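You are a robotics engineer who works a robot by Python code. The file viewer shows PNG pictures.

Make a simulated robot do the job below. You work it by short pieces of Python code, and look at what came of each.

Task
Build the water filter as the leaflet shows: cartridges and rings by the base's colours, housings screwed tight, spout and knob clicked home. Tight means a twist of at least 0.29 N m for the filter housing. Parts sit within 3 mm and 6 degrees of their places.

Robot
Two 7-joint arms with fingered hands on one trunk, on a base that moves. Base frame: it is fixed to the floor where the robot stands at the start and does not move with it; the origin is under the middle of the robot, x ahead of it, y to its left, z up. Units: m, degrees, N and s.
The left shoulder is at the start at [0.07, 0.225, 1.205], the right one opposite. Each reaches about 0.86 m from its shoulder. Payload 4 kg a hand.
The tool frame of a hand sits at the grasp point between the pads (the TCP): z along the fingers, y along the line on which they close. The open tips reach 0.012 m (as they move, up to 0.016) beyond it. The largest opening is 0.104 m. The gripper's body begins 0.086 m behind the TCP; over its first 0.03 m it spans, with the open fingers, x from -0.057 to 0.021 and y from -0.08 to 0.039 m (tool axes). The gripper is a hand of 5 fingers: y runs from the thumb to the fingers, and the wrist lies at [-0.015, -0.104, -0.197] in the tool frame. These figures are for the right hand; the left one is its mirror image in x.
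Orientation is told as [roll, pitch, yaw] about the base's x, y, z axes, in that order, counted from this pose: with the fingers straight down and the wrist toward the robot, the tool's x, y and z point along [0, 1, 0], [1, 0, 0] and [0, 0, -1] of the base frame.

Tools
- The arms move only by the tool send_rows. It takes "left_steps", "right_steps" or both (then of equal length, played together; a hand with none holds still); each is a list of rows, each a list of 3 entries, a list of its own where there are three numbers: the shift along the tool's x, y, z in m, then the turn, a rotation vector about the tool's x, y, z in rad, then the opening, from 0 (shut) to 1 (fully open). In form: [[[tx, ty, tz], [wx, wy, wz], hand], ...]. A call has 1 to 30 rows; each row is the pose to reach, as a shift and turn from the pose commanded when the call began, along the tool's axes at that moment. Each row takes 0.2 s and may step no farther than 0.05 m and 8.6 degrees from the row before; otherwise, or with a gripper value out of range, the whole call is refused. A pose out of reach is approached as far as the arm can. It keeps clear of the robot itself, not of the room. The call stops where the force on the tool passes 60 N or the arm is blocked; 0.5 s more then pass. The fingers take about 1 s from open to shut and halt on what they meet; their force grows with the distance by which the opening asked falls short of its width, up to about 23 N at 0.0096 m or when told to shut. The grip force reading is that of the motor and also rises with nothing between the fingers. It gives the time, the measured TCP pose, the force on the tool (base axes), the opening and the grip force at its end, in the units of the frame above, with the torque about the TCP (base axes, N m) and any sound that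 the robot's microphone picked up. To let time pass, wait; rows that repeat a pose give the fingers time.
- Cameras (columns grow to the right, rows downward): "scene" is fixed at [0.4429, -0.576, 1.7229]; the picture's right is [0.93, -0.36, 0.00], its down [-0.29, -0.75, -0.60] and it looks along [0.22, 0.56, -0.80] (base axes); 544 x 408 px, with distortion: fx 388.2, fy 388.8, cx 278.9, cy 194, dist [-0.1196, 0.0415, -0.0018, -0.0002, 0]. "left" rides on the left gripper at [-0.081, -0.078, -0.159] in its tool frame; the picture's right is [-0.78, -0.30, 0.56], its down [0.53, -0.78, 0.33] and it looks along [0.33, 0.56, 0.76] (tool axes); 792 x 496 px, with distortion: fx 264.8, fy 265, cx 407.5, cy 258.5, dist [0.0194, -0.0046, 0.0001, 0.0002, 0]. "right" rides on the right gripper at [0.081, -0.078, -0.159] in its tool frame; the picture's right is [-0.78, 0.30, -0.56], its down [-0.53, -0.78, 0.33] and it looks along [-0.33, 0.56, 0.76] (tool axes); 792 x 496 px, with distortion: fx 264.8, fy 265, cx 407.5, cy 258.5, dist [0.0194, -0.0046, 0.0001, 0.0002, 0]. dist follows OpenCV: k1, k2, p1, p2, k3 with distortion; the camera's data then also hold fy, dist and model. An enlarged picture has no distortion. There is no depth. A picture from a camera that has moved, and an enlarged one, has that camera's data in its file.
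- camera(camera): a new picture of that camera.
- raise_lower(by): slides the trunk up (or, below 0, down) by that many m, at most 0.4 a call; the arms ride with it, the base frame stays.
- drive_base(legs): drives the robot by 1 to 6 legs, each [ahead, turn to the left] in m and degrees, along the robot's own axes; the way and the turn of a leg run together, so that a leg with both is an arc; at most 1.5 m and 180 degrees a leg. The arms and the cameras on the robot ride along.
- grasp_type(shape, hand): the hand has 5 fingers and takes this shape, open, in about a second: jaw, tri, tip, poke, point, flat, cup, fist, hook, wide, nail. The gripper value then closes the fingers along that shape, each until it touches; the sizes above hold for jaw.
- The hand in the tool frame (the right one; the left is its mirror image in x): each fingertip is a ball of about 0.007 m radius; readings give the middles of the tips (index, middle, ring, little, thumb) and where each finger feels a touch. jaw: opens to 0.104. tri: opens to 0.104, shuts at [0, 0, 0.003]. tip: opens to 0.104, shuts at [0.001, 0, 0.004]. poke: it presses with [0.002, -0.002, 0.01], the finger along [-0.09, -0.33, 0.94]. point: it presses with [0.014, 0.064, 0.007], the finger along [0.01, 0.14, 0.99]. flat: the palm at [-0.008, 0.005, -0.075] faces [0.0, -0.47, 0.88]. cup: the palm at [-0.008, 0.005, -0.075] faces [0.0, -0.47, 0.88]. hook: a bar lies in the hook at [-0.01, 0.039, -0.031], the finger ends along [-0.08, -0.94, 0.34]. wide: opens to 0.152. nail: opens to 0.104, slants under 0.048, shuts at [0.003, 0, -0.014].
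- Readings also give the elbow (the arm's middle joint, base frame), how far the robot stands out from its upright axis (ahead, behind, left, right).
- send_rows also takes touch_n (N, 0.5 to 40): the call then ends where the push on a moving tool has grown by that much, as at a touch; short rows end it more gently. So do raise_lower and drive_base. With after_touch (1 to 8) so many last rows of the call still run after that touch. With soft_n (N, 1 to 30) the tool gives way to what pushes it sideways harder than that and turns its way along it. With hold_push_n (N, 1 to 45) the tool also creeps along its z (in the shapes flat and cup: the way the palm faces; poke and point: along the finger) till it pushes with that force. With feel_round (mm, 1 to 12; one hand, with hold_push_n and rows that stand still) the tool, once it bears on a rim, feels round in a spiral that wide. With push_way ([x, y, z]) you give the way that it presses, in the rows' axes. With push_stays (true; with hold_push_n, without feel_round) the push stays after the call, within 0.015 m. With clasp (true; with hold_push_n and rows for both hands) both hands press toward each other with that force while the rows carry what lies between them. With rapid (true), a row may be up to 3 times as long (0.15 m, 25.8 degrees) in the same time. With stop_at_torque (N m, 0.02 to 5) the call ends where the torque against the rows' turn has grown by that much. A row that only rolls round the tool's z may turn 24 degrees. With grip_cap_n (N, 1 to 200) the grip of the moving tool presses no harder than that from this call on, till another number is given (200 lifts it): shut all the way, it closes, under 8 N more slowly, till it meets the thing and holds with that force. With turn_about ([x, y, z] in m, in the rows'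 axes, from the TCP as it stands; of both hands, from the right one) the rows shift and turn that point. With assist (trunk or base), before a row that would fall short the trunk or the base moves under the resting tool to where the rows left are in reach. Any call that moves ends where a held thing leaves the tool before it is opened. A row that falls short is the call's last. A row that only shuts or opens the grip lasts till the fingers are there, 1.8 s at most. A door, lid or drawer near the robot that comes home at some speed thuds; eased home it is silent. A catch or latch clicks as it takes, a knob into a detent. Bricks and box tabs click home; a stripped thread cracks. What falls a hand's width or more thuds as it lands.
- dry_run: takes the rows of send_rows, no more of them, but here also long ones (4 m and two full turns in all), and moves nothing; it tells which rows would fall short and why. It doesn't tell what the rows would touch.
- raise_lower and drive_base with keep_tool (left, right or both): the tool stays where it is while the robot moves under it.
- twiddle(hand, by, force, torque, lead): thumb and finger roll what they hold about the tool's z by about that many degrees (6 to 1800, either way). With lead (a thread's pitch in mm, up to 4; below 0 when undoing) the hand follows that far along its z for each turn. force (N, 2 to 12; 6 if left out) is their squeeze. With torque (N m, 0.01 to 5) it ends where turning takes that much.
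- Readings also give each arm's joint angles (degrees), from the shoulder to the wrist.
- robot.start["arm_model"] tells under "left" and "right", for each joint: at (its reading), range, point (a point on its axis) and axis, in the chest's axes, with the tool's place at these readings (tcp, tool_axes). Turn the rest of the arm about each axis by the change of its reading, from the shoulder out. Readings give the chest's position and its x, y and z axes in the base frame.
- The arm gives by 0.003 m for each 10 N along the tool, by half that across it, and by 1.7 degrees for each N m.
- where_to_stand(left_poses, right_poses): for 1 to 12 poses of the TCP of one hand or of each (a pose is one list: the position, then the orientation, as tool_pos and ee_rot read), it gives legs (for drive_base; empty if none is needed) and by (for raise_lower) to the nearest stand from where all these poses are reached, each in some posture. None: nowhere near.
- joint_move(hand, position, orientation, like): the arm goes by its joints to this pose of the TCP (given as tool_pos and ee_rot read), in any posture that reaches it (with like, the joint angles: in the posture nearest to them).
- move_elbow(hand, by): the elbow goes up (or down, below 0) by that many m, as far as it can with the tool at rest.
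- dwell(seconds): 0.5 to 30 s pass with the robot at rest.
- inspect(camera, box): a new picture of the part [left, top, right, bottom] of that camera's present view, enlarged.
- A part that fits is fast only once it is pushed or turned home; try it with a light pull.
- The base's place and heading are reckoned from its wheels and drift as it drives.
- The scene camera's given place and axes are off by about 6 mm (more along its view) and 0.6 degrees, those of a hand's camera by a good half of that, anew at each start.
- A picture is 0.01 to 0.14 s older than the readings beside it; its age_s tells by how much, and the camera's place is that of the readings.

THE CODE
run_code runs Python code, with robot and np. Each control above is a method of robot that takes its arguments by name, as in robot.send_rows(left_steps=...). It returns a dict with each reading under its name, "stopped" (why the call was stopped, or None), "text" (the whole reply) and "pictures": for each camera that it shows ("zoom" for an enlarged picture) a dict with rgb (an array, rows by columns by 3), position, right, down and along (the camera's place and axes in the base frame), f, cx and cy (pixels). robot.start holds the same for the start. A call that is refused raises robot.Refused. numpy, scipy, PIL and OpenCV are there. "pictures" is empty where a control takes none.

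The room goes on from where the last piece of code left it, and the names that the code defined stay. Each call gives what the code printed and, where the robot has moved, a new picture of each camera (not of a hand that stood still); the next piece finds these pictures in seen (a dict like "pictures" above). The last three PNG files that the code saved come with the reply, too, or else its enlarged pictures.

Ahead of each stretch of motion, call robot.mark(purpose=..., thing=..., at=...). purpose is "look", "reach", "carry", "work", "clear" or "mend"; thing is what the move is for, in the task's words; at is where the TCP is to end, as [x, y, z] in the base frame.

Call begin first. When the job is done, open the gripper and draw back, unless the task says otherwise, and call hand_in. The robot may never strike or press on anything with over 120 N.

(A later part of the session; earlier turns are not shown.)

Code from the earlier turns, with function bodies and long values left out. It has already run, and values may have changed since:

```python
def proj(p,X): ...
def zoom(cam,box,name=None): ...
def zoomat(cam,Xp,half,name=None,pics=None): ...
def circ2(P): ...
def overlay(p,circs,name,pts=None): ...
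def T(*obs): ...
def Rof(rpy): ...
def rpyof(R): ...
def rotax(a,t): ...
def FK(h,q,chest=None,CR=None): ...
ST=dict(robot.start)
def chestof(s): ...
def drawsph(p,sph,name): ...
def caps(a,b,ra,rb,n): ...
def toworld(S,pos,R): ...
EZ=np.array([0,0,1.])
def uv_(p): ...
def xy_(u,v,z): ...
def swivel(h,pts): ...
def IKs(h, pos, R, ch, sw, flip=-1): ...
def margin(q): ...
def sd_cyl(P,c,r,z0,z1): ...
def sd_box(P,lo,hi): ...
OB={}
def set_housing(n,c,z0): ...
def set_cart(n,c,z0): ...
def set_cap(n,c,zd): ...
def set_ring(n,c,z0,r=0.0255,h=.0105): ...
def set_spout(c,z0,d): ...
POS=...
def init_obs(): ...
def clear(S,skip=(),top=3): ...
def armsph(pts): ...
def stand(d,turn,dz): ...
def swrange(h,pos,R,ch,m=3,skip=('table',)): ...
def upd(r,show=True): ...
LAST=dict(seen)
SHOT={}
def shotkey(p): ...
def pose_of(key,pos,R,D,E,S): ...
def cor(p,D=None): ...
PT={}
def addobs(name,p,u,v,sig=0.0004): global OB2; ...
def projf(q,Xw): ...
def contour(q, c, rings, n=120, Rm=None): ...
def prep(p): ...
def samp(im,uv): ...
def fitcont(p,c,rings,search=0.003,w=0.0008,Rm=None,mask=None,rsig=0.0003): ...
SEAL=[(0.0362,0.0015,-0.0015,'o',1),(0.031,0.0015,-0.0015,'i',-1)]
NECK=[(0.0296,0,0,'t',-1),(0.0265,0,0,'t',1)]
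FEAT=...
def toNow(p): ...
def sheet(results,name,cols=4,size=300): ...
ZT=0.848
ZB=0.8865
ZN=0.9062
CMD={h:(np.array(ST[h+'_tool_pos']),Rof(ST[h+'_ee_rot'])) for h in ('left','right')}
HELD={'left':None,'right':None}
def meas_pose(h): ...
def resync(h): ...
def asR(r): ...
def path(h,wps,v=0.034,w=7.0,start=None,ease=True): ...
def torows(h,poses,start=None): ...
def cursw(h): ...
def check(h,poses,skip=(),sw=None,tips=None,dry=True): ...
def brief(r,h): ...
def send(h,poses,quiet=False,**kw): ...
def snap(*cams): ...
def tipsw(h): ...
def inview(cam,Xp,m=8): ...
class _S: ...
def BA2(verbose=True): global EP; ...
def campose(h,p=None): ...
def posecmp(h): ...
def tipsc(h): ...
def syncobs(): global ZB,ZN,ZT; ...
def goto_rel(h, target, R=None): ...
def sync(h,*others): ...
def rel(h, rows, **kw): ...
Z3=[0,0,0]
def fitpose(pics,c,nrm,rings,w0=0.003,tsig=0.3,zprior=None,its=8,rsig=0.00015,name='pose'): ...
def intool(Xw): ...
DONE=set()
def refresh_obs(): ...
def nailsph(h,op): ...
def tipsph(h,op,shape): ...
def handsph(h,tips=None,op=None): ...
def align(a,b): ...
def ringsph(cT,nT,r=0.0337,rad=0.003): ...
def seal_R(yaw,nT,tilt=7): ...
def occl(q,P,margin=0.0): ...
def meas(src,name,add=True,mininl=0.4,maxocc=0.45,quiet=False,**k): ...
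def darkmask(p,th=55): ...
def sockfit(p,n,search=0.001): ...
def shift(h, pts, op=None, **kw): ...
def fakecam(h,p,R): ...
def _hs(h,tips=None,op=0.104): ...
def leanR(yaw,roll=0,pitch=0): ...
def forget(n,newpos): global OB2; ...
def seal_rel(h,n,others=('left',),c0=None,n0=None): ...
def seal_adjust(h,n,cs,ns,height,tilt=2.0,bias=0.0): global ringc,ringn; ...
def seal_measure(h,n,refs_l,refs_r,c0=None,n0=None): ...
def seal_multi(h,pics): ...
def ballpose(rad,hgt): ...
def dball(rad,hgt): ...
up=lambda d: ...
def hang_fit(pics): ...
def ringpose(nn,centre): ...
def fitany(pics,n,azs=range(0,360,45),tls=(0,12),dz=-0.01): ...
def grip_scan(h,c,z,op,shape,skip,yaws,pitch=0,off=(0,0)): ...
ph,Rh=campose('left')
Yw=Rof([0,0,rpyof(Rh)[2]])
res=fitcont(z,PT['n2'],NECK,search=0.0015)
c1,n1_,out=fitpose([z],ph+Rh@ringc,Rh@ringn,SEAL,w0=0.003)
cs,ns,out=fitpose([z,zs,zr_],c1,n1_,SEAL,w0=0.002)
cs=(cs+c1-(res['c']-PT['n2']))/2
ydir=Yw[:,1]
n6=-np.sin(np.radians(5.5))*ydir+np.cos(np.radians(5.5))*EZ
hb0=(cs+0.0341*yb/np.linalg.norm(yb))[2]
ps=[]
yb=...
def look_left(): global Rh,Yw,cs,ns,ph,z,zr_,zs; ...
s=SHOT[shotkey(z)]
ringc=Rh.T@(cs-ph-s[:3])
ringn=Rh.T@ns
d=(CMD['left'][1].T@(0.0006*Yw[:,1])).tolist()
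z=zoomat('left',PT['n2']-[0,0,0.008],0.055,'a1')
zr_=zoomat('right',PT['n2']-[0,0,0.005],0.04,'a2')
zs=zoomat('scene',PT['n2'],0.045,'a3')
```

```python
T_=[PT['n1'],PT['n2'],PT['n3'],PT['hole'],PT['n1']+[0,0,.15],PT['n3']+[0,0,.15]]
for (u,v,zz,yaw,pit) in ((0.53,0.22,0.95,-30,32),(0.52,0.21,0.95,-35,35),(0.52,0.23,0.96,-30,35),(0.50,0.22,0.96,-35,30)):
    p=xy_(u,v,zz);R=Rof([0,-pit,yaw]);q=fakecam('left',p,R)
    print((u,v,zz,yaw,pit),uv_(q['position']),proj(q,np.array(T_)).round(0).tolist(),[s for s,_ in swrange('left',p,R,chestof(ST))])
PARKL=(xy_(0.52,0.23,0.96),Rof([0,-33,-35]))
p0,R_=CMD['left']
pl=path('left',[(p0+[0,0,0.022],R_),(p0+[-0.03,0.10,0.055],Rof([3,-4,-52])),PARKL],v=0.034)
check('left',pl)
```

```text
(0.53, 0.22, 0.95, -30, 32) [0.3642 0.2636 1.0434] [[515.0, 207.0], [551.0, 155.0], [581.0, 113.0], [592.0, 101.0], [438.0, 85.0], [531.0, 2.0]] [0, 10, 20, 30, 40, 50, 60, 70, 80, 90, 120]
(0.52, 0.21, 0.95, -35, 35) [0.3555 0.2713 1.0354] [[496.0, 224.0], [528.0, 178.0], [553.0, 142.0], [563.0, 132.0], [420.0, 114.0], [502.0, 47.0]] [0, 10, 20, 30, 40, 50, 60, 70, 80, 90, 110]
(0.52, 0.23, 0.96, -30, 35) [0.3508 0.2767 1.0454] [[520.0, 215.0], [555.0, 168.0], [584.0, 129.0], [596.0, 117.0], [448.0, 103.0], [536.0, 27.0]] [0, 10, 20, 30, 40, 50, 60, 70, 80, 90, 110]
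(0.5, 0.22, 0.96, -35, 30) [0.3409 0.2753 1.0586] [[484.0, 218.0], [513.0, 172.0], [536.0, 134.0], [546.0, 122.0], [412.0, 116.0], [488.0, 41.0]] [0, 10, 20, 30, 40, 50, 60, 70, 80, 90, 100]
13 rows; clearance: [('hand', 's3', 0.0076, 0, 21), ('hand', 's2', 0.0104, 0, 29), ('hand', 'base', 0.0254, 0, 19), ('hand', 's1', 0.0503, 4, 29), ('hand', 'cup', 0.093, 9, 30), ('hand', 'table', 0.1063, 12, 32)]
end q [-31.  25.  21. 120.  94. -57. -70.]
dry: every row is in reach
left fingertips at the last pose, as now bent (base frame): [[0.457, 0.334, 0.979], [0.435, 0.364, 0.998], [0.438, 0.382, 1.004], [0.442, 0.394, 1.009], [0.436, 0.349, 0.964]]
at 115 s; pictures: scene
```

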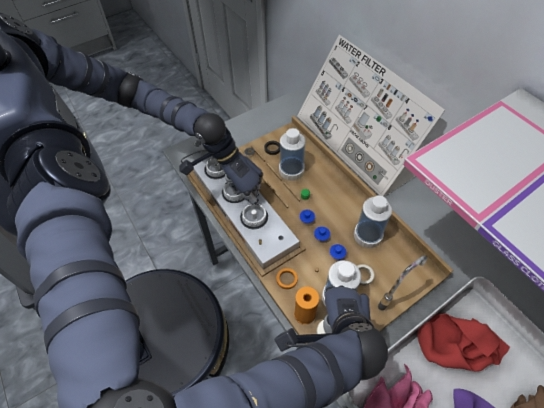

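```python
robot.mark(purpose='clear',thing='seal ring on the second socket',at=PARKL[0].tolist())
r=send('left',pl)
robot.mark(purpose='reach',thing='white cartridge',at=[PT['white'][0],PT['white'][1],0.928])
r=upd(robot.grasp_type(shape='tri',hand='right'),False); print(r['right_fingertips'])
sync('left'); sync('right','scene')
RS=[meas('left',n) for n in ('n1','n2','n3','collar')]
for n in ('orange','white','black'): FEAT[n]=[(0.0246,0,0,'t'),(0.0092,0,0,'t')]
RS+=[meas('right',n,search=0.002,mininl=0.3) for n in ('n2','n3','hole','oring','orange','white')]+[meas('scene','n2')]
sheet([x for x in RS if x],'a1',6,200)
BA2(['n1','n2','n3','white','orange']); refresh_obs(); set_ring('rw',PT['wring'],ZT,0.026); ZC=PT['white'][2]
for n in ('s1','s2','s3'): OB[n].append(('c',POS[n],0.037,ZB,ZB+0.003))
z=zoom('left',[440,90,640,280],'a2')
```

```text
t 118.1 | tool_pos [0.4541, 0.3384, 0.9593] | ee_rot [0.1, -33.0, -35.4] | force [0.1, 0.2, 0.1] | wrist_torque [0.01, 0.01, 0.0] | opening 0.0143 | gripper_force 0.1 | joint angles [5.7, 86.8, -61.1, 120.2, 50.5, 23.1, 0.2] | elbow [0.1161, 0.5756, 1.2884]
   > left joints allow a turn about the tool's z of: [230.0, -90.0]
   cmd [0.4549 0.3411 0.96  ] [  0. -33. -35.]
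[[0.009, 0.0583, 0.0032], [-0.0098, 0.0532, 0.0058], [-0.025, -0.0072, -0.0555], [-0.0369, -0.0084, -0.0624], [0.0003, -0.0593, 0.0023]]
left at [0.4546 0.3399 0.9595] [  0.15 -33.02 -35.2 ]
right at [ 0.6263 -0.3838  0.995 ] [ 0.05 -0.33 65.93]
n1 left d(mm) [-0.75  1.83] dr [0.18 0.06] inl 0.58 
n2 left d(mm) [-0.94  2.39] dr [ 0.16 -0.26] inl 0.50 
n3 left d(mm) [-0.85  2.87] dr [ 0.12 -0.55] inl 0.42 
collar left d(mm) [-1.73  1.92] dr [0.43] inl 0.72 
n2 right d(mm) [ 0.54 -0.91] dr [-0.14 -0.3 ] inl 0.44 
n3 right d(mm) [ 0.5 -0.5] dr [-0.18 -0.2 ] inl 0.66 
hole right d(mm) [ 0.53 -0.17] dr [-0.1] inl 1.00 
oring right d(mm) [ 0.62 -0.24] dr [ 0.17 -0.29] inl 0.57 
orange right d(mm) [0.39 0.1 ] dr [0.27 0.34] inl 0.70 
white right d(mm) [0.27 0.38] dr [0.31 0.23] inl 0.79 
n2 scene d(mm) [ 0.07 -0.05] dr [-0.    0.04] inl 0.72 
orange [ 0.6139 -0.3039  0.9455] [0.1, 0.3, 0.0]
white [ 0.6271 -0.3855  0.9455] [0.2, 0.1, 0.1, 0.2, 0.1]
n1 [0.5422 0.1664 0.9001] [0.0, 0.0, 0.0, 0.0, 0.1, 0.2, 0.1, 0.1, 0.1, 0.1, 0.0, 0.0, 0.1, 0.0, 0.1, 0.0, 0.1, 0.0, 0.1, 0.0, 0.1, 0.0, 0.0, 0.0, 0.0, 0.0, 0.2, 0.0, 0.0, 0.1, 0.0, 0.0, 0.0, 0.1, 0.0, 0.1, 0.1, 0.1, 0.1]
n2 [0.5648 0.0691 0.9001] [0.0, 0.1, 0.1, 0.1, 0.0, 0.1, 0.0, 0.0, 0.1, 0.0, 0.0, 0.0, 0.1, 0.0, 0.1, 0.1, 0.1, 0.2, 0.0, 0.1]
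n3 [ 0.5875 -0.0283  0.8999] [0.1, 0.1, 0.0, 0.1, 0.1, 0.1, 0.0, 0.0, 0.2, 0.0, 0.4, 0.2, 0.1, 0.1, 0.1, 0.1, 0.0, 0.1, 0.0, 0.0, 0.1, 0.1, 0.0]
cost 81.2 EP [-0.0014  0.0013 -0.0001  0.0043]
{'scene': array([ 0.0031, -0.0059, -0.0038,  0.0039, -0.0004,  0.0059]), 'left': array([ 0.0012,  0.0001, -0.0003, -0.0057, -0.0046, -0.0024]), 'right': array([-0.003 ,  0.0009,  0.0059, -0.0019, -0.0008,  0.0023])}
shots [('r', [-0.4, 0.1, 0.2, 0.2, 0.2, 0.2]), ('l', [-0.1, -0.1, 0.0, -0.1, -0.1, -0.1]), ('r', [-0.4, 0.1, 0.1, 0.2, 0.3, 0.1]), ('l', [-0.2, -0.7, 0.5, -0.2, -0.5, -0.8]), ('r', [-0.4, -0.2, 0.3, 0.3, 0.3, 0.2])]
spout holder c [ 0.792 -0.356] z 0.841299191540422 D 0.0197 err 0.0003
ZT,ZB,ZN 0.841299191540422 0.8800886521817166 0.9000851611118729 wall 0.8823609605296081
at 119 s; pictures: scene, left, a1.png, a2.png
```

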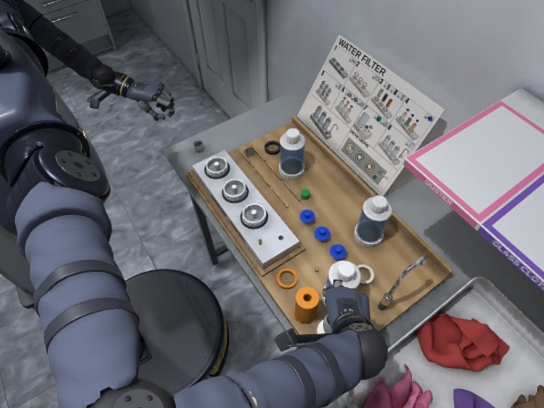

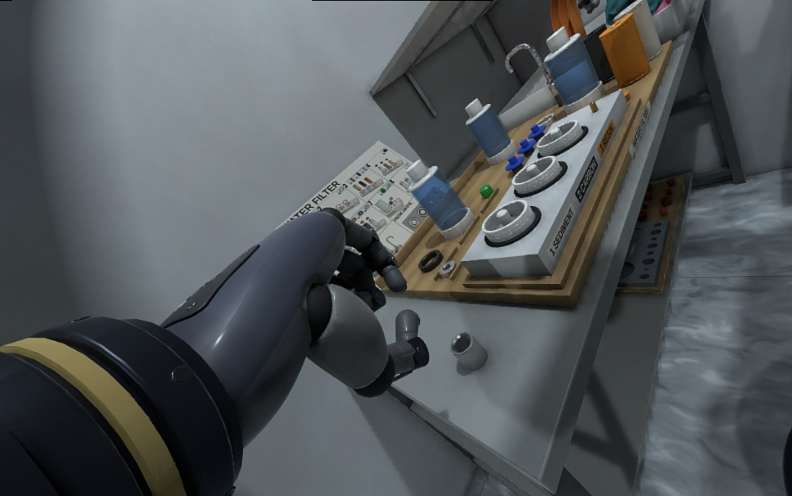

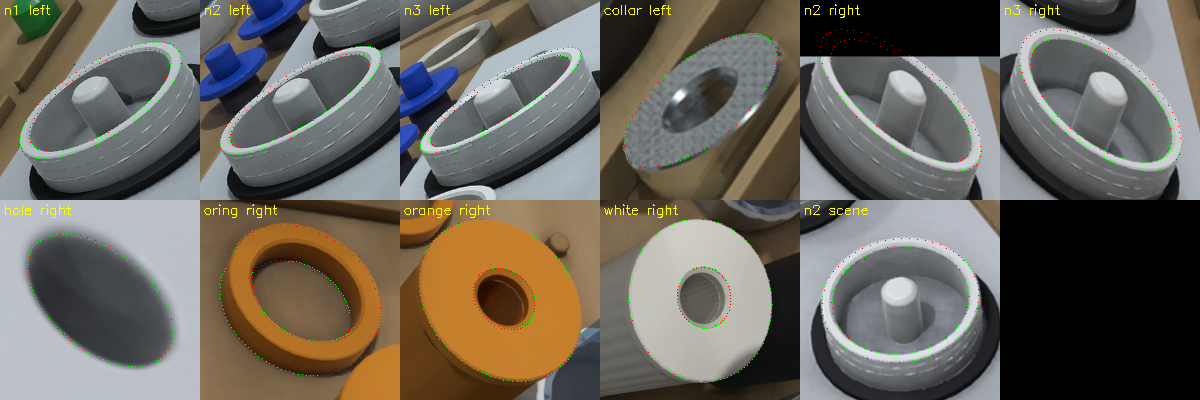

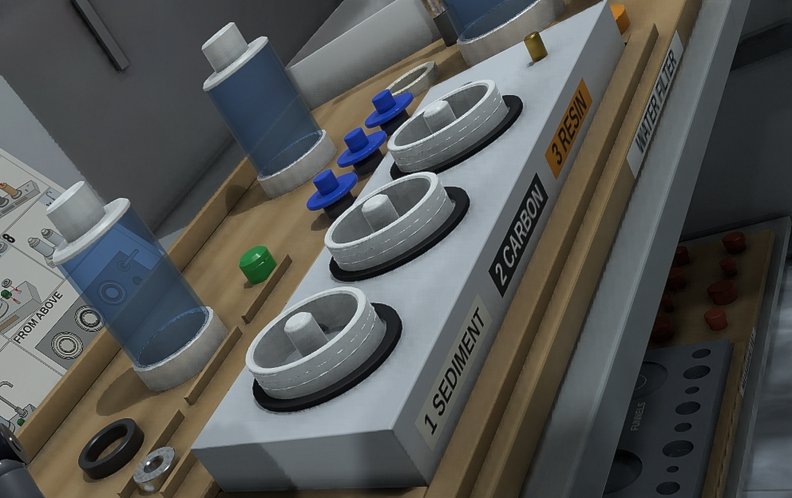

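```python
import inspect as _i
snap('scene','right','left')
from PIL import Image
for c in ['scene','right','left']:
    im=Image.fromarray(LAST[c]['rgb']); im=im.resize((int(im.width*1.6),int(im.height*1.6)),Image.LANCZOS); im.save(f'/tmp/v_{c}.png')
import os; print(os.getcwd())
for c in ['scene','right','left']:
    Image.open(f'/tmp/v_{c}.png').save(f'v_{c}.png')
print({k:v for k,v in OB.items()})
```

```text
/workdir/runs/start0
{'h1': [('c', array([0.7526, 0.1126, 0.9966]), 0.038, np.float64(0.841299191540422), np.float64(0.863299191540422)), ('c', array([0.7526, 0.1126, 0.9966]), 0.035, np.float64(0.841299191540422), np.float64(0.966299191540422)), ('c', array([0.7526, 0.1126, 0.9966]), 0.018, np.float64(0.841299191540422), np.float64(0.995299191540422))], 'h2': [('c', array([ 0.8563, -0.1689,  0.9966]), 0.038, np.float64(0.841299191540422), np.float64(0.863299191540422)), ('c', array([ 0.8563, -0.1689,  0.9966]), 0.035, np.float64(0.841299191540422), np.float64(0.966299191540422)), ('c', array([ 0.8563, -0.1689,  0.9966]), 0.018, np.float64(0.841299191540422), np.float64(0.995299191540422))], 'h3': [('c', array([ 0.7035, -0.2947,  0.9966]), 0.038, np.float64(0.841299191540422), np.float64(0.863299191540422)), ('c', array([ 0.7035, -0.2947,  0.9966]), 0.035, np.float64(0.841299191540422), np.float64(0.966299191540422)), ('c', array([ 0.7035, -0.2947,  0.9966]), 0.018, np.float64(0.841299191540422), np.float64(0.995299191540422))], 'orange': [('c', array([ 0.6139, -0.3039,  0.9455]), 0.0245, np.float64(0.841299191540422), np.float64(0.945299191540422))], 'white': [('c', array([ 0.6271, -0.3855,  0.9455]), 0.0245, np.float64(0.841299191540422), np.float64(0.945299191540422))], 'black': [('c', array([ 0.6951, -0.3828,  0.9454]), 0.0245, np.float64(0.841299191540422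), np.float64(0.945299191540422))], 'cap1': [('c', array([ 0.7241, -0.0633,  0.8588]), 0.021, np.float64(0.8418113753818902), np.float64(0.8598113753818902)), ('c', array([ 0.7241, -0.0633,  0.8588]), 0.008, np.float64(0.8598113753818902), np.float64(0.8748113753818902))], 'cap2': [('c', array([ 0.7388, -0.1267,  0.8588]), 0.021, np.float64(0.8417659171241827), np.float64(0.8597659171241827)), ('c', array([ 0.7388, -0.1267,  0.8588]), 0.008, np.float64(0.8597659171241827), np.float64(0.8747659171241827))], 'cap3': [('c', array([ 0.7536, -0.19  ,  0.8588]), 0.021, np.float64(0.8417738603086349), np.float64(0.8597738603086349)), ('c', array([ 0.7536, -0.19  ,  0.8588]), 0.008, np.float64(0.8597738603086349), np.float64(0.8747738603086349))], 'rb': [('c', array([0.7308, 0.2174, 0.8464]), 0.026, np.float64(0.841299191540422), np.float64(0.8517991915404219))], 'rw': [('c', array([ 0.786 , -0.2678,  0.8464]), 0.026, np.float64(0.841299191540422), np.float64(0.8517991915404219))], 'ro': [('c', array([ 0.6082, -0.2065,  0.8464]), 0.026, np.float64(0.841299191540422), np.float64(0.8517991915404219))], 'knob': [('c', array([0.7517, 0.0118, 0.8512]), 0.013, np.float64(0.841299191540422), np.float64(0.860299191540422))], 'collar': [('c', array([0.6579, 0.2261, 0.8507]), 0.016, np.float64(0.841299191540422), np.float64(0.851299191540422))], 's1': [('c', array([0.5422, 0.1664, 0.9001]), 0.03, np.float64(0.8800886521817166), np.float64(0.9000851611118729)), ('c', array([0.5422, 0.1664, 0.9001]), 0.007, np.float64(0.8800886521817166), np.float64(0.9050851611118729)), ('c', array([0.5422, 0.1664, 0.9001]), 0.037, np.float64(0.8800886521817166), np.float64(0.8830886521817166))], 's2': [('c', array([0.5648, 0.0691, 0.9001]), 0.03, np.float64(0.8800886521817166), np.float64(0.9000851611118729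)), ('c', array([0.5648, 0.0691, 0.9001]), 0.007, np.float64(0.8800886521817166), np.float64(0.9050851611118729)), ('c', array([0.5648, 0.0691, 0.9001]), 0.037, np.float64(0.8800886521817166), np.float64(0.8830886521817166))], 's3': [('c', array([ 0.5875, -0.0283,  0.8999]), 0.03, np.float64(0.8800886521817166), np.float64(0.9000851611118729)), ('c', array([ 0.5875, -0.0283,  0.8999]), 0.007, np.float64(0.8800886521817166), np.float64(0.9050851611118729)), ('c', array([ 0.5875, -0.0283,  0.8999]), 0.037, np.float64(0.8800886521817166), np.float64(0.8830886521817166))], 'spout': [('s', array([[ 0.792 , -0.356 ,  0.8443],
       [ 0.792 , -0.356 ,  0.8523],
       [ 0.792 , -0.356 ,  0.8603],
       [ 0.792 , -0.356 ,  0.8683],
       [ 0.792 , -0.356 ,  0.8763],
       [ 0.792 , -0.356 ,  0.8843],
       [ 0.792 , -0.356 ,  0.8923],
       [ 0.792 , -0.356 ,  0.9003],
       [ 0.792 , -0.356 ,  0.9083],
       [ 0.792 , -0.356 ,  0.9163],
       [ 0.792 , -0.356 ,  0.9243],
       [ 0.792 , -0.356 ,  0.9323],
       [ 0.792 , -0.356 ,  0.9403],
       [ 0.792 , -0.356 ,  0.9483],
       [ 0.792 , -0.356 ,  0.9563],
       [ 0.792 , -0.356 ,  0.9643],
       [ 0.792 , -0.356 ,  0.9723],
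       [ 0.792 , -0.356 ,  0.9803],
       [ 0.792 , -0.356 ,  0.9883],
       [ 0.792 , -0.356 ,  0.9943],
       [ 0.7931, -0.3558,  1.0032],
       [ 0.7961, -0.3551,  1.0115],
       [ 0.8011, -0.3539,  1.0188],
       [ 0.8076, -0.3524,  1.0247],
       [ 0.8153, -0.3507,  1.0289],
       [ 0.8237, -0.3487,  1.031 ],
       [ 0.8324, -0.3467,  1.031 ],
       [ 0.8408, -0.3448,  1.0289],
       [ 0.8485, -0.343 ,  1.0247],
       [ 0.855 , -0.3415,  1.0188],
       [ 0.86  , -0.3403,  1.0115],
       [ 0.8631, -0.3396,  1.0032],
       [ 0.8641, -0.3394,  0.9943],
       [ 0.8641, -0.3394,  0.9843]]), 0.006), ('c', array([ 0.792 , -0.356 ,  0.8413]), 0.0105, np.float64(0.844299191540422), np.float64(0.894299191540422))], 'stem': [('c', array([ 0.5753, -0.1077,  0.896 ]), 0.004, np.float64(0.8800886521817166), np.float64(0.8960886521817166))], 'base': [('b', [np.float64(0.5118343106587768), np.float64(-0.28409035779097935), np.float64(0.841299191540422)], [np.float64(0.6210028659631309), np.float64(0.09416316185448259), np.float64(0.8800886521817166)])], 'wall': [('b', [np.float64(0.8823609605296081), -0.565, 0.83], [np.float64(0.8963609605296081), 0.11, np.float64(0.870299191540422)])], 'shelf': [('b', [0.742, -1.3, 1.195], [1.1, -0.406, 1.23])], 'leaflet': [('b', [0.9, -0.25, 0.84], [1.1, 0.15, 0.865]), ('b', [0.917, -0.25, 0.84], [1.1, 0.15, 0.89]), ('b', [0.934, -0.25, 0.84], [1.1, 0.15, 0.915]), ('b', [0.9510000000000001, -0.25, 0.84], [1.1, 0.15, 0.94]), ('b', [0.968, -0.25, 0.84], [1.1, 0.15, 0.965]), ('b', [0.985, -0.25, 0.84], [1.1, 0.15, 0.99]), ('b', [1.002, -0.25, 0.84], [1.1, 0.15, 1.015]), ('b', [1.0190000000000001, -0.25, 0.84], [1.1, 0.15, 1.04]), ('b', [1.036, -0.25, 0.84], [1.1, 0.15, 1.065]), ('b', [1.053, -0.25, 0.84], [1.1, 0.15, 1.0899999999999999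])], 'bin': [('b', [0.47, -1.1, 0.84], [0.905, -0.59, 0.91])], 'cup': [('c', [0.516, 0.306], 0.014, 0.84, 0.87)], 'table': [('b', [0.472, -1.3, 0.8], [1.15, 0.25, np.float64(0.840999191540422)])]}
at 119 s; pictures: v_scene.png, v_right.png, v_left.png
```

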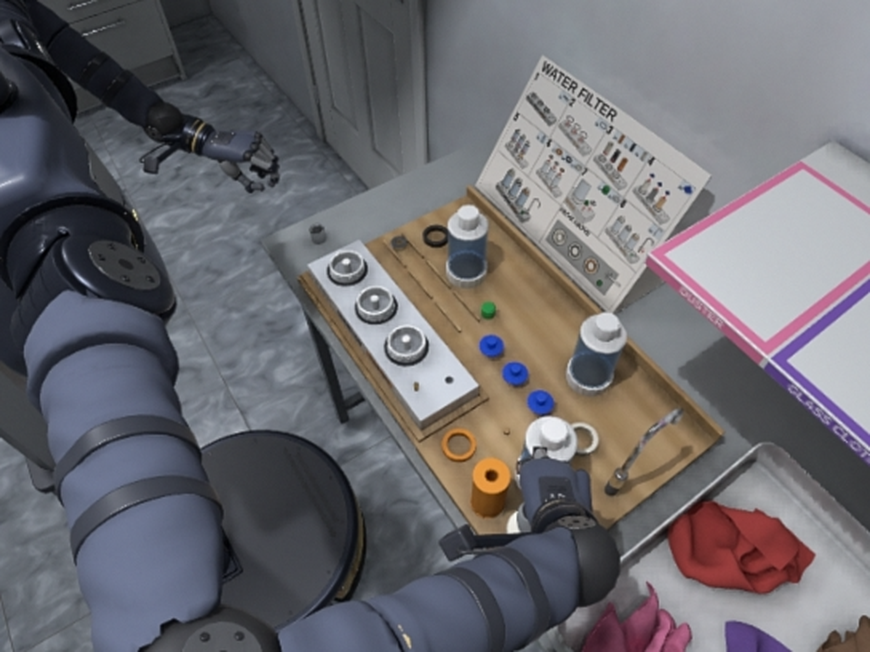

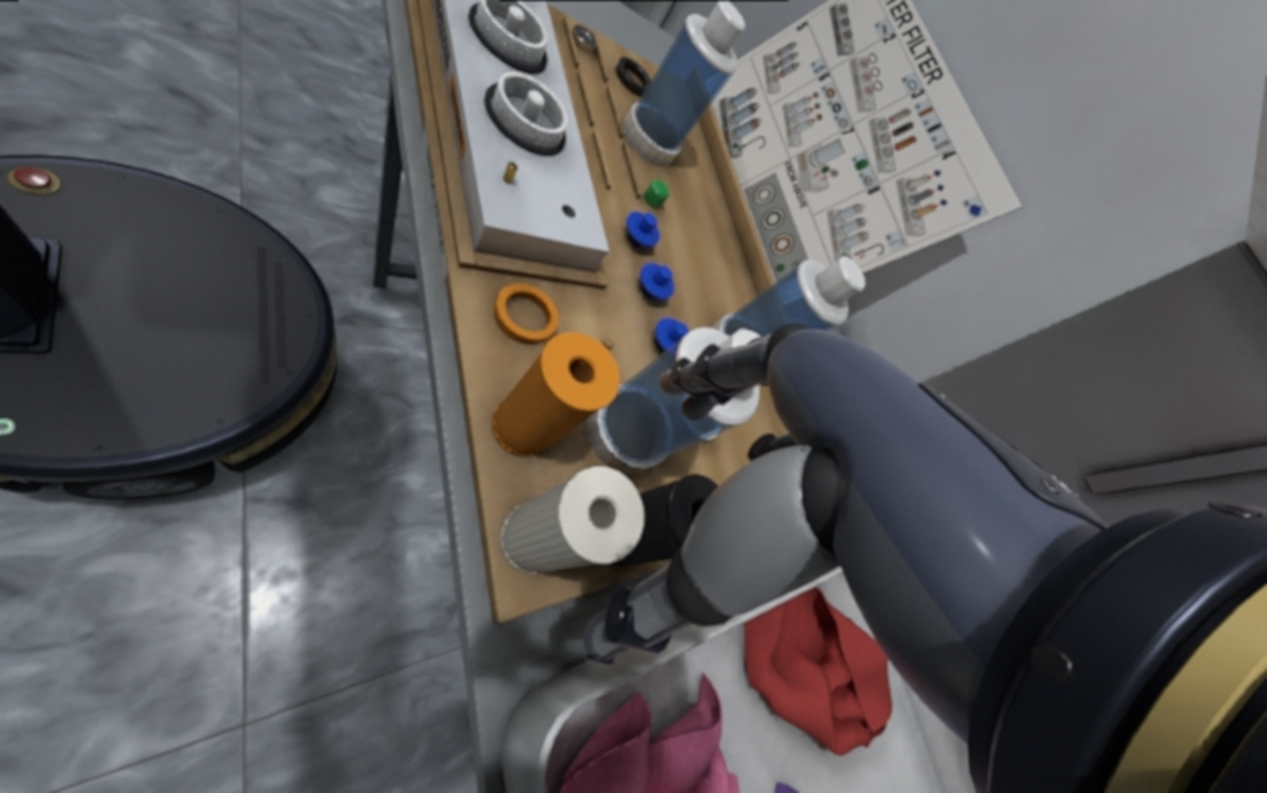

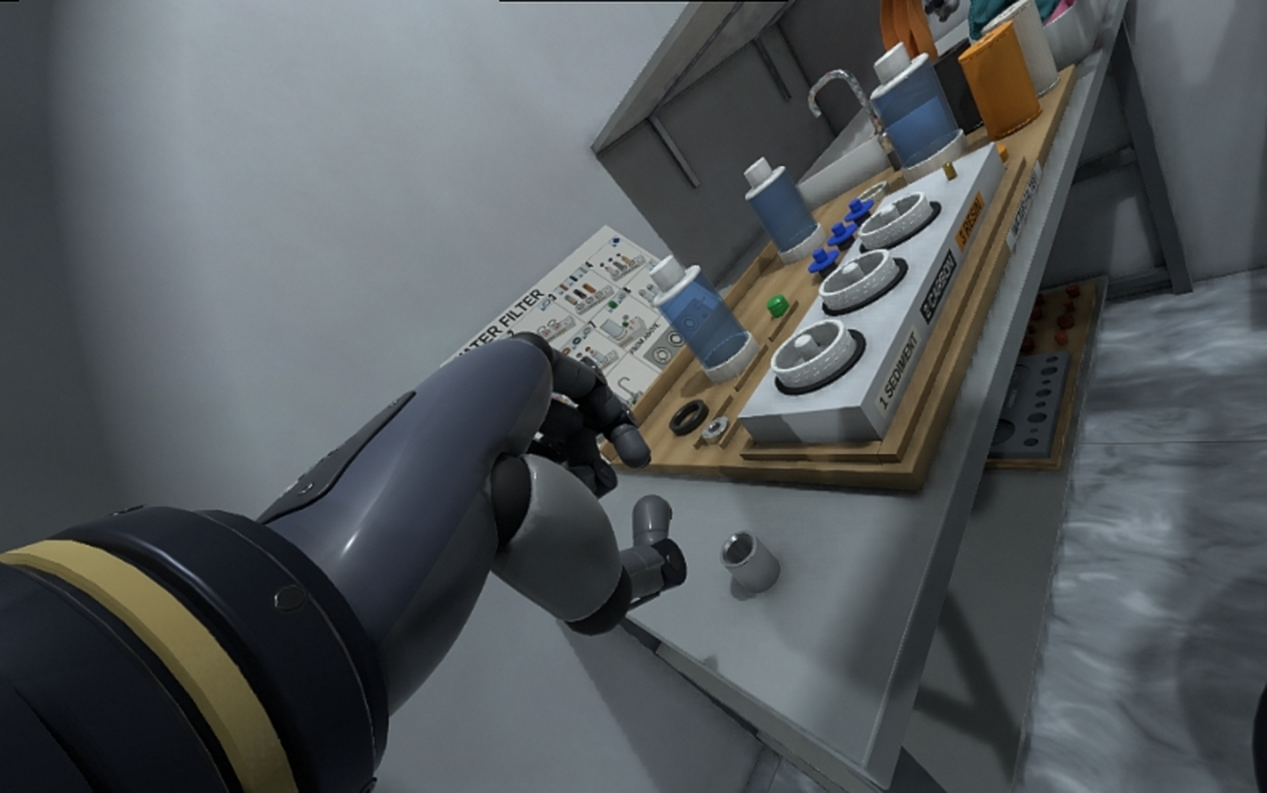

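```python
r=meas('right','white',add=False)
print(r if not isinstance(r,tuple) else r[0])
c=PT['white'].copy()
P=path('right',[([c[0],c[1],0.965],66,0.72),([c[0],c[1],0.926],66,0.66)],v=0.02)
print(len(P),P[0])
check('right',P,skip=('white',))
```

```text
white right d(mm) [-0.04  0.08] dr [0.34 0.27] inl 0.82 
white right
6 (array([ 0.6266, -0.3844,  0.9874]), array([[-0.9132,  0.4075,  0.001 ],
       [ 0.4075,  0.9132,  0.0035],
       [ 0.0005,  0.0036, -1.    ]]), 0.9049714698903235)
6 rows; clearance: [('hand', 'orange', 0.0108, 5, 23), ('hand', 'black', 0.0186, 4, 38), ('hand', 'h3', 0.021, 5, 36), ('arm', 'bin', 0.1704, 5, 14), ('arm', 'black', 0.1706, 5, 14), ('arm', 'h3', 0.1957, 5, 14)]
end q [  92.   93. -129.   90.  139.  -42.  -91.]
dry: every row is in reach
right fingertips at the last pose, as now bent (base frame): [[0.643, -0.329, 0.924], [0.658, -0.339, 0.923], [0.647, -0.403, 0.982], [0.657, -0.408, 0.989], [0.603, -0.44, 0.925]]
at 119 s; pictures: scene, 598_zoom.png
```

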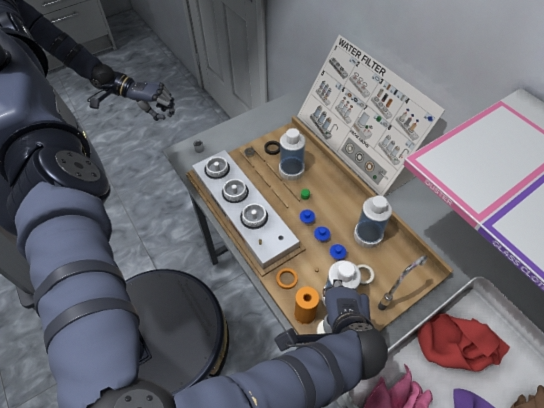

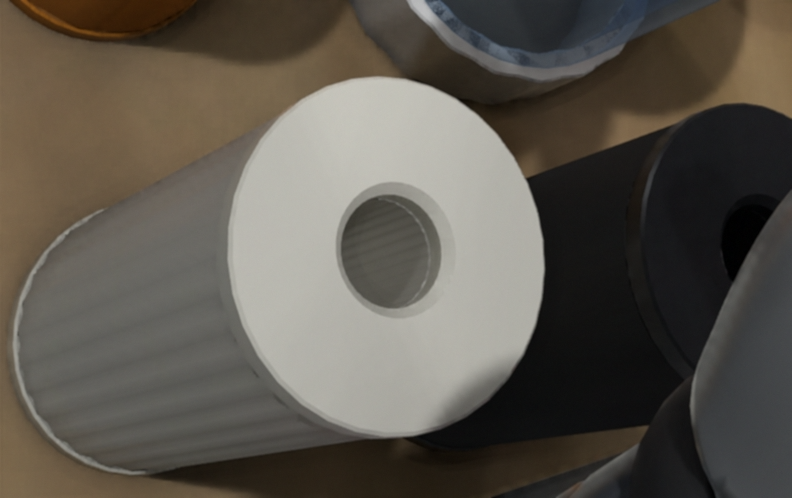

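```python
robot.mark(purpose='reach',thing='white cartridge',at=[float(c[0]),float(c[1]),0.926])
P2=P+[(P[-1][0],P[-1][1],0.3)]
r=send('right',P2,grip_cap_n=14)
print(ST['right_fingertips'],ST.get('right_touch'))
sync('right')
```

```text
t 122.1 | tool_pos [0.6271, -0.3874, 0.9276] | ee_rot [0.3, 0.3, 66.0] | force [0.6, 0.7, -0.4] | wrist_torque [-0.03, -0.01, -0.02] | opening 0.0406 | gripper_force 14.0 | joint angles [36.6, 92.9, -76.7, 89.6, 144.5, -40.3, -94.3] | elbow [0.359, -0.5076, 1.3237]
   > right_touch: [[0.0076, 0.0205, 0.0041], [-0.0068, 0.0208, 0.0039], -, -, [0.0008, -0.0274, 0.0031]]
   > right joints allow a turn about the tool's z of: [40.0, -130.0]
   cmd [ 0.6271 -0.3855  0.926 ] [ 0.  0. 66.]
[[0.0084, 0.0252, 0.0039], [-0.0077, 0.0261, 0.0035], [-0.0248, -0.0067, -0.0622], [-0.0354, -0.0081, -0.067], [-0.0007, -0.0321, 0.003]] [[0.0076, 0.0205, 0.0041], [-0.0068, 0.0208, 0.0039], None, None, [0.0008, -0.0274, 0.0031]]
right at [ 0.6257 -0.3872  0.9266] [ 0.26  0.14 66.04]
at 122 s; pictures: scene, right
```

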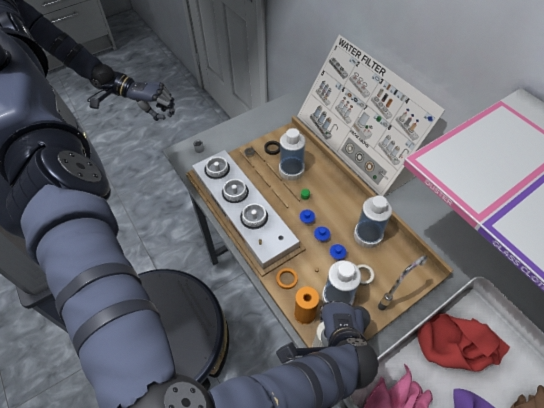

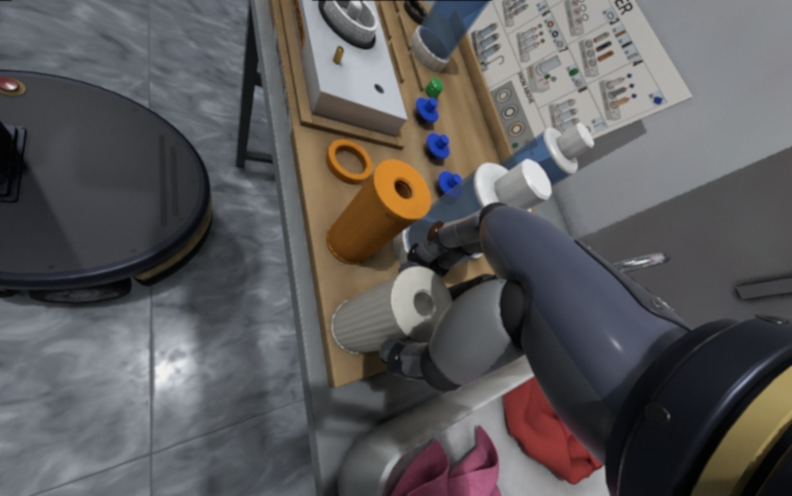

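```python
print(np.array(tipsph('right',0.4,'tri'))[:3], type(tipsph('right',0.4,'tri')))
pos,R=campose('right')
z=zoomat('right',[c[0],c[1],0.90],0.075,'z1.png')
cc,nn,out=fitpose([LAST['right']],np.array([c[0],c[1],0.9455]),Z3,[(0.0246,0,0,'t'),(0.0092,0,0,'t'),(0.0246,-0.101,-0.104,'o')],0.003)
print(cc,nn, R.T@(cc-pos), R.T@nn)
```

```text
[[-0.015  -0.104  -0.197   0.043 ]
 [-0.015  -0.0875 -0.175   0.038 ]
 [-0.015  -0.071  -0.153   0.034 ]] <class 'numpy.ndarray'>
code36:3: RuntimeWarning: invalid value encountered in divide
  c=np.array(c,float); nrm=np.array(nrm,float); nrm/=np.linalg.norm(nrm); n0=nrm.copy()
Traceback (most recent call last):
  File "code103", line 5, in <module>
    cc,nn,out=fitpose([LAST['right']],np.array([c[0],c[1],0.9455]),Z3,[(0.0246,0,0,'t'),(0.0092,0,0,'t'),(0.0246,-0.101,-0.104,'o')],0.003)
              ~~~~~~~^^^^^^^^^^^^^^^^^^^^^^^^^^^^^^^^^^^^^^^^^^^^^^^^^^^^^^^^^^^^^^^^^^^^^^^^^^^^^^^^^^^^^^^^^^^^^^^^^^^^^^^^^^^^^^^^^^^^^^
  File "code36", line 30, in fitpose
    x=least_squares(f,np.zeros(5+dr.size),x_scale=np.r_[[1e-4]*3,[3e-3]*2,[1e-4]*dr.size]).x
      ~~~~~~~~~~~~~^^^^^^^^^^^^^^^^^^^^^^^^^^^^^^^^^^^^^^^^^^^^^^^^^^^^^^^^^^^^^^^^^^^^^^^
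ValueError: Residuals are not finite in the initial point.
at 122 s; pictures: z1.png.png
```

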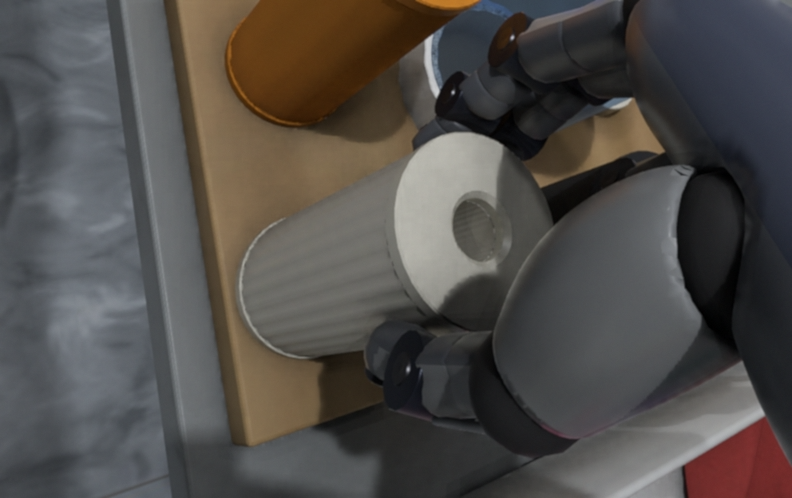

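```python
UP=np.array([0,0,1.])
print(type(z), z.keys() if isinstance(z,dict) else None)
CART=[(0.0249,0,-0.003,'o'),(0.0094,0,0,'t'),(0.0249,-0.101,-0.104,'o')]
cc,nn,out=fitpose([z],np.array([c[0],c[1],0.9455]),UP,CART,0.003)
print(cc,nn, R.T@(cc-pos), R.T@nn)
print(type(out), len(out), type(out[0]))
```

```text
<class 'dict'> dict_keys(['position', 'right', 'down', 'along', 'f', 'cx', 'cy', 'age_s', 'rgb', 'cam'])
pose c [ 0.6274 -0.3875  0.9433] n [ 0.0313 -0.0031  0.9995] tilt 1.8 inl [np.float64(0.51)] dr [[-0.02, 0.11, 0.03]]
[ 0.6274 -0.3875  0.9433] [ 0.0313 -0.0031  0.9995] [-0.0016  0.0004 -0.0166] [-0.0253  0.0075 -0.9997]
<class 'list'> 1 <class 'tuple'>
at 122 s; pictures: none, as the robot has not moved
```

```python
print([type(x) for x in out[0]], [np.shape(x) if not isinstance(x,dict) else x.keys() for x in out[0]])
sheet(out,'s1',cols=1,size=700)
```

```text
[<class 'str'>, <class 'dict'>] [(), dict_keys(['p', 'P', 'uv', 'inl'])]
at 122 s; pictures: s1.png
```

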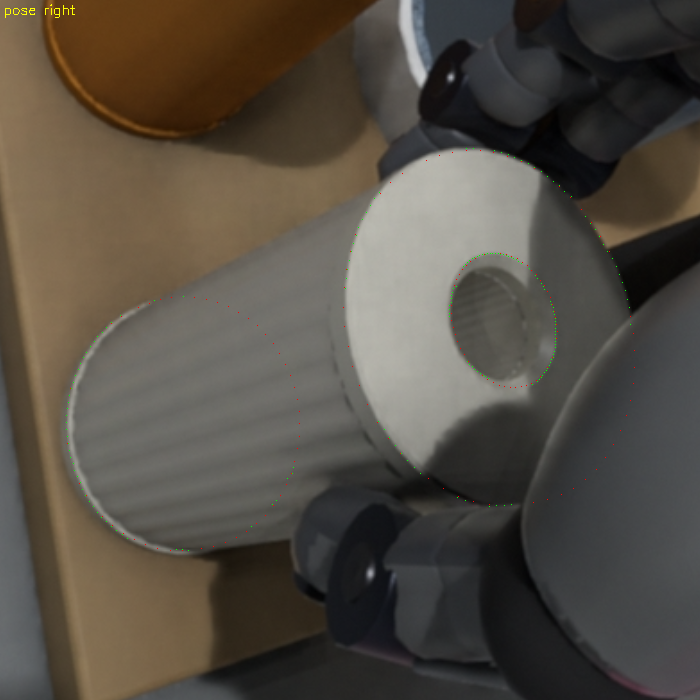

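```python
def cartsph(off,ztop,r=0.025,L=0.104):
    return np.array([[off[0],off[1],z,r] for z in np.linspace(ztop+0.012,ztop+L-0.014,6)])
offW=np.array([0.0,-0.0025]); gz=0.9455-0.927   # top is gz above the TCP
HELD['right']=cartsph(offW,-gz)
n1=PT['n1']
def tcp_for(c,yaw,off):
    R=Rof([0,0,yaw]); return np.array([c[0],c[1],0])-R@np.array([off[0],off[1],0])
p0=CMD['right'][0].copy()
t1=tcp_for(n1,52,offW)
zh=0.905+0.012+0.104-gz
P=path('right',[([p0[0],p0[1],0.975],66,0.3),([p0[0]-0.012,p0[1]+0.012,1.045],66,0.3),([0.585,-0.29,1.062],64,0.3),([0.56,-0.05,1.045],58,0.3),([t1[0],t1[1]-0.01,zh+0.022],52,0.3),([t1[0],t1[1],zh],52,0.3)],v=0.036)
check('right',P,skip=('white',))
```

```text
21 rows; clearance: [('held', 'table', -0.002, 0, 5), ('held', 's1', 0.0009, 20, 5), ('hand', 'black', 0.0173, 0, 38), ('held', 'orange', 0.0178, 5, 5), ('held', 'black', 0.0213, 0, 0), ('hand', 'orange', 0.0222, 0, 23)]
end q [ 104.    8. -128.  119.   37.  -49.  101.]
dry: every row is in reach
right fingertips at the last pose, as now bent (base frame): [[0.554, 0.195, 0.999], [0.568, 0.185, 0.999], [0.561, 0.148, 1.065], [0.569, 0.141, 1.07], [0.526, 0.144, 1.0]]
at 122 s; pictures: scene
```

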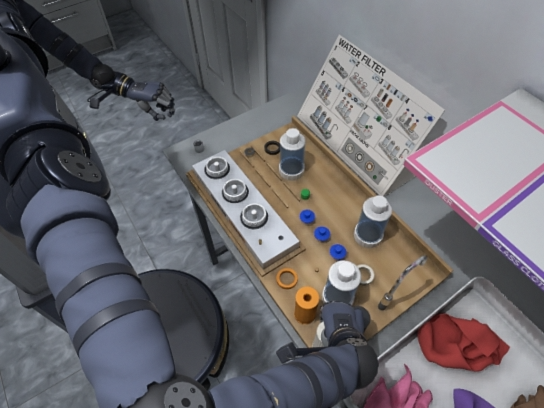

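```python
robot.mark(purpose='carry',thing='white cartridge',at=[float(t1[0]),float(t1[1]),0.966])
r=send('right',P)
forget('white',np.array([n1[0],n1[1],1.02])); DONE.add('white'); OB.pop('white',None)
sync('right','left')
zl=zoomat('left',[n1[0],n1[1],0.95],0.09,'zl'); zr=zoomat('right',[n1[0],n1[1],0.93],0.075,'zr')
```

```text
t 126.6 | tool_pos [0.5453, 0.1673, 1.0024] | ee_rot [0.0, -0.1, 51.9] | force [-0.4, 0.1, -0.1] | wrist_torque [0.0, 0.02, 0.01] | opening 0.0402 | gripper_force 14.2 | joint angles [37.8, 15.3, -63.5, 119.1, 22.0, -87.4, 36.7] | elbow [0.4969, -0.2093, 1.0744]
   > right_touch: [[0.0079, 0.0211, 0.0042], [-0.0071, 0.0217, 0.0044], -, -, [0.0021, -0.027, 0.0032]]
   > right joints allow a turn about the tool's z of: [50.0, -220.0]
   cmd [0.5437 0.1684 1.0025] [ 0.  0. 52.]
right at [0.543  0.1694 1.0008] [-0.19 -0.13 51.73]
at 127 s; pictures: scene, right, zl.png, zr.png
```

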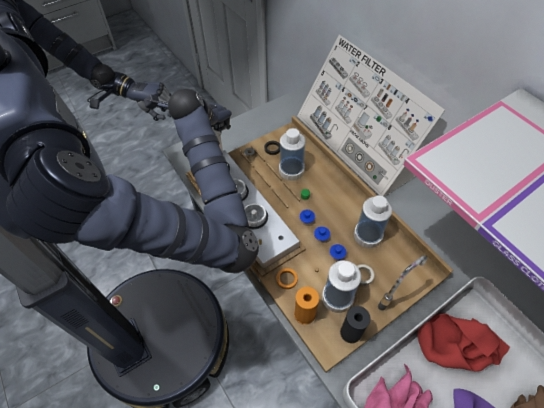

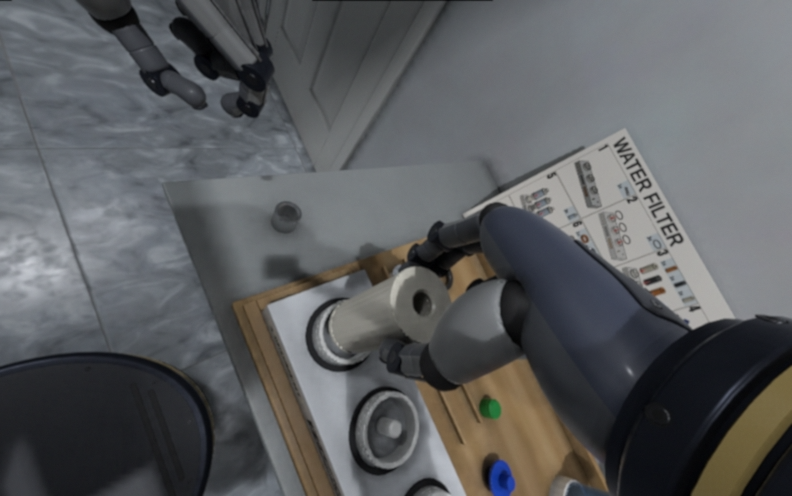

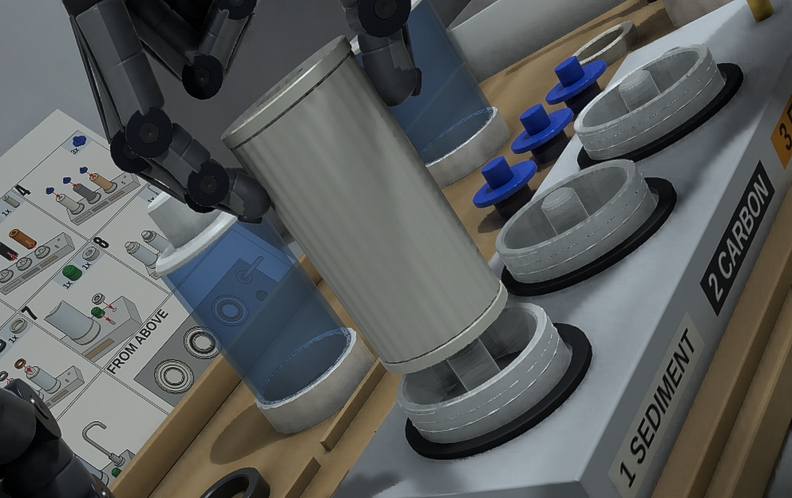

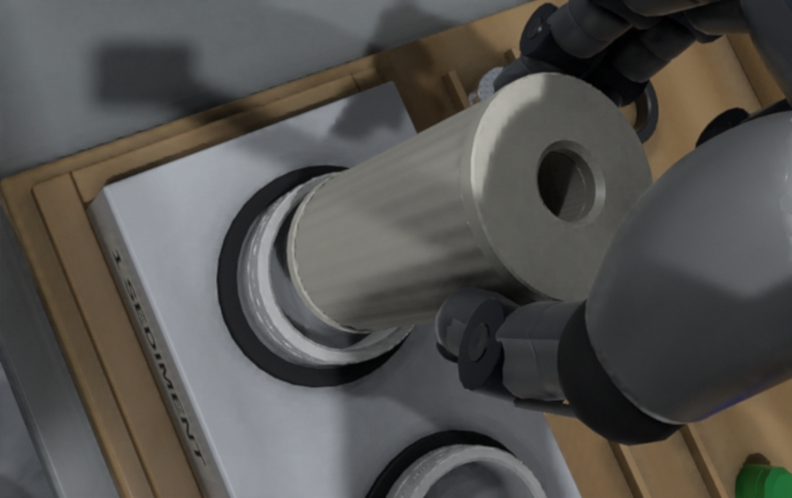

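```python
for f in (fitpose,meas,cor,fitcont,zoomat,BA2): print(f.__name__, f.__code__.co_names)
for n in ['n1','n2','n3']: meas(zl,n)
meas(zr,'n1',maxocc=0.7,mininl=0.3)
BA2(['n1','n2','n3'])
print(SHOT[shotkey(zl)],SHOT[shotkey(zr)])
```

```text
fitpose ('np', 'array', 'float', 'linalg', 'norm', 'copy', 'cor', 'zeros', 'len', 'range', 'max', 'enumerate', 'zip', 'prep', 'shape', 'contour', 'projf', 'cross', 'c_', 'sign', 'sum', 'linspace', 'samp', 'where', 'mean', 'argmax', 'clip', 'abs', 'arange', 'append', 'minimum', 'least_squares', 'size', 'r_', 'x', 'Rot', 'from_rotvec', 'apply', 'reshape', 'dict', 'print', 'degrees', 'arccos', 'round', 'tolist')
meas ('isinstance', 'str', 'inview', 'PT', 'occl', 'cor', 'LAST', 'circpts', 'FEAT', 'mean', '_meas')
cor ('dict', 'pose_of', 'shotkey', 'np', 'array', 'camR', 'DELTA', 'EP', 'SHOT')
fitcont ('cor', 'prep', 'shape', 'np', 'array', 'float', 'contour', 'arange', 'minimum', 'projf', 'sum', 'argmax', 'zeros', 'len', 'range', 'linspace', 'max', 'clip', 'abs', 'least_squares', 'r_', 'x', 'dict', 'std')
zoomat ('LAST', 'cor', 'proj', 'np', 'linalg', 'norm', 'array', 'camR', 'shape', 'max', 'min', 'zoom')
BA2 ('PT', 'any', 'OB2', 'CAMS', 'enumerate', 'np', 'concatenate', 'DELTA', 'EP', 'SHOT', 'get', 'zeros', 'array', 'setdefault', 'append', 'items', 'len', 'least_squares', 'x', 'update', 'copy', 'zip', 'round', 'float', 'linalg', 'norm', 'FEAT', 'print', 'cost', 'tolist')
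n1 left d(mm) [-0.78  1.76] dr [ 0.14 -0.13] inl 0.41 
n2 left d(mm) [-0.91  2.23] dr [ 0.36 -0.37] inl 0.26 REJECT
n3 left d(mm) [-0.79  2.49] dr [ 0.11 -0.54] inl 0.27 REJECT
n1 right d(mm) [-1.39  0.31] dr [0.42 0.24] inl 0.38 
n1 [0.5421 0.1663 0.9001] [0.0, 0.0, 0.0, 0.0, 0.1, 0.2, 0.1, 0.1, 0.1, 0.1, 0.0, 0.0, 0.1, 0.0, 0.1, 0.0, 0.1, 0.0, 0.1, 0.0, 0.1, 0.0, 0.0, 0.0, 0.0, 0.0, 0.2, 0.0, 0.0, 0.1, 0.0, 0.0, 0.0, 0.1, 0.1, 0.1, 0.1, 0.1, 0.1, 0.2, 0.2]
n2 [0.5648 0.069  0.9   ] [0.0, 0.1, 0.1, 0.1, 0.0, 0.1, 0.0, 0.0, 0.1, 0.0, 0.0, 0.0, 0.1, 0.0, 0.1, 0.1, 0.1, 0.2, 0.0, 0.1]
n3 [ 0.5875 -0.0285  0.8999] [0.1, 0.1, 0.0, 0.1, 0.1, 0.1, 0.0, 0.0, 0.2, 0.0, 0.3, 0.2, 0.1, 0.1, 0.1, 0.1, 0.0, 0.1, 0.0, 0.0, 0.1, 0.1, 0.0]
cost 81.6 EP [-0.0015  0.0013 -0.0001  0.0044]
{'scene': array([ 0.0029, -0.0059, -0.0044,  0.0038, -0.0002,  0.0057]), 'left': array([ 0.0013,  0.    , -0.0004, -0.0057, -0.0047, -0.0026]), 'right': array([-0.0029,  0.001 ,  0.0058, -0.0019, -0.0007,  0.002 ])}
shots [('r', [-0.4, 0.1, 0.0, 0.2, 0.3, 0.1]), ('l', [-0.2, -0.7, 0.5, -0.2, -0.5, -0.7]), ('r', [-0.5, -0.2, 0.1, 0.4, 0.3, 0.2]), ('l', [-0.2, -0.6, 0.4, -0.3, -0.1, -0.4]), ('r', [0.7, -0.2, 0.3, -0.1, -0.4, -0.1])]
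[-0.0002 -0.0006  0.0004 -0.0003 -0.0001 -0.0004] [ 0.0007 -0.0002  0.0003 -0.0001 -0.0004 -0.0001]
at 127 s; pictures: none, as the robot has not moved
```

```python
CART=[(0.0249,0,-0.004,'o'),(0.0249,-0.100,-0.104,'o')]
cc,nn,out=fitpose([zl,zr],np.array([n1[0],n1[1],1.02]),UP,CART,0.004)
bot=cc-nn*0.104
print('bottom',bot,'d',(bot-PT['n1'])*1000)
sheet(out,'s1',cols=2,size=600)
```

```text
pose c [0.5443 0.1684 1.0194] n [ 0.0378 -0.0084  0.9992] tilt 2.2 inl [np.float64(0.39), np.float64(0.43)] dr [[0.01, -0.1], [-0.05, 0.15]]
bottom [0.5404 0.1692 0.9155] d [-1.6694  2.9231 15.3843]
at 127 s; pictures: s1.png
```

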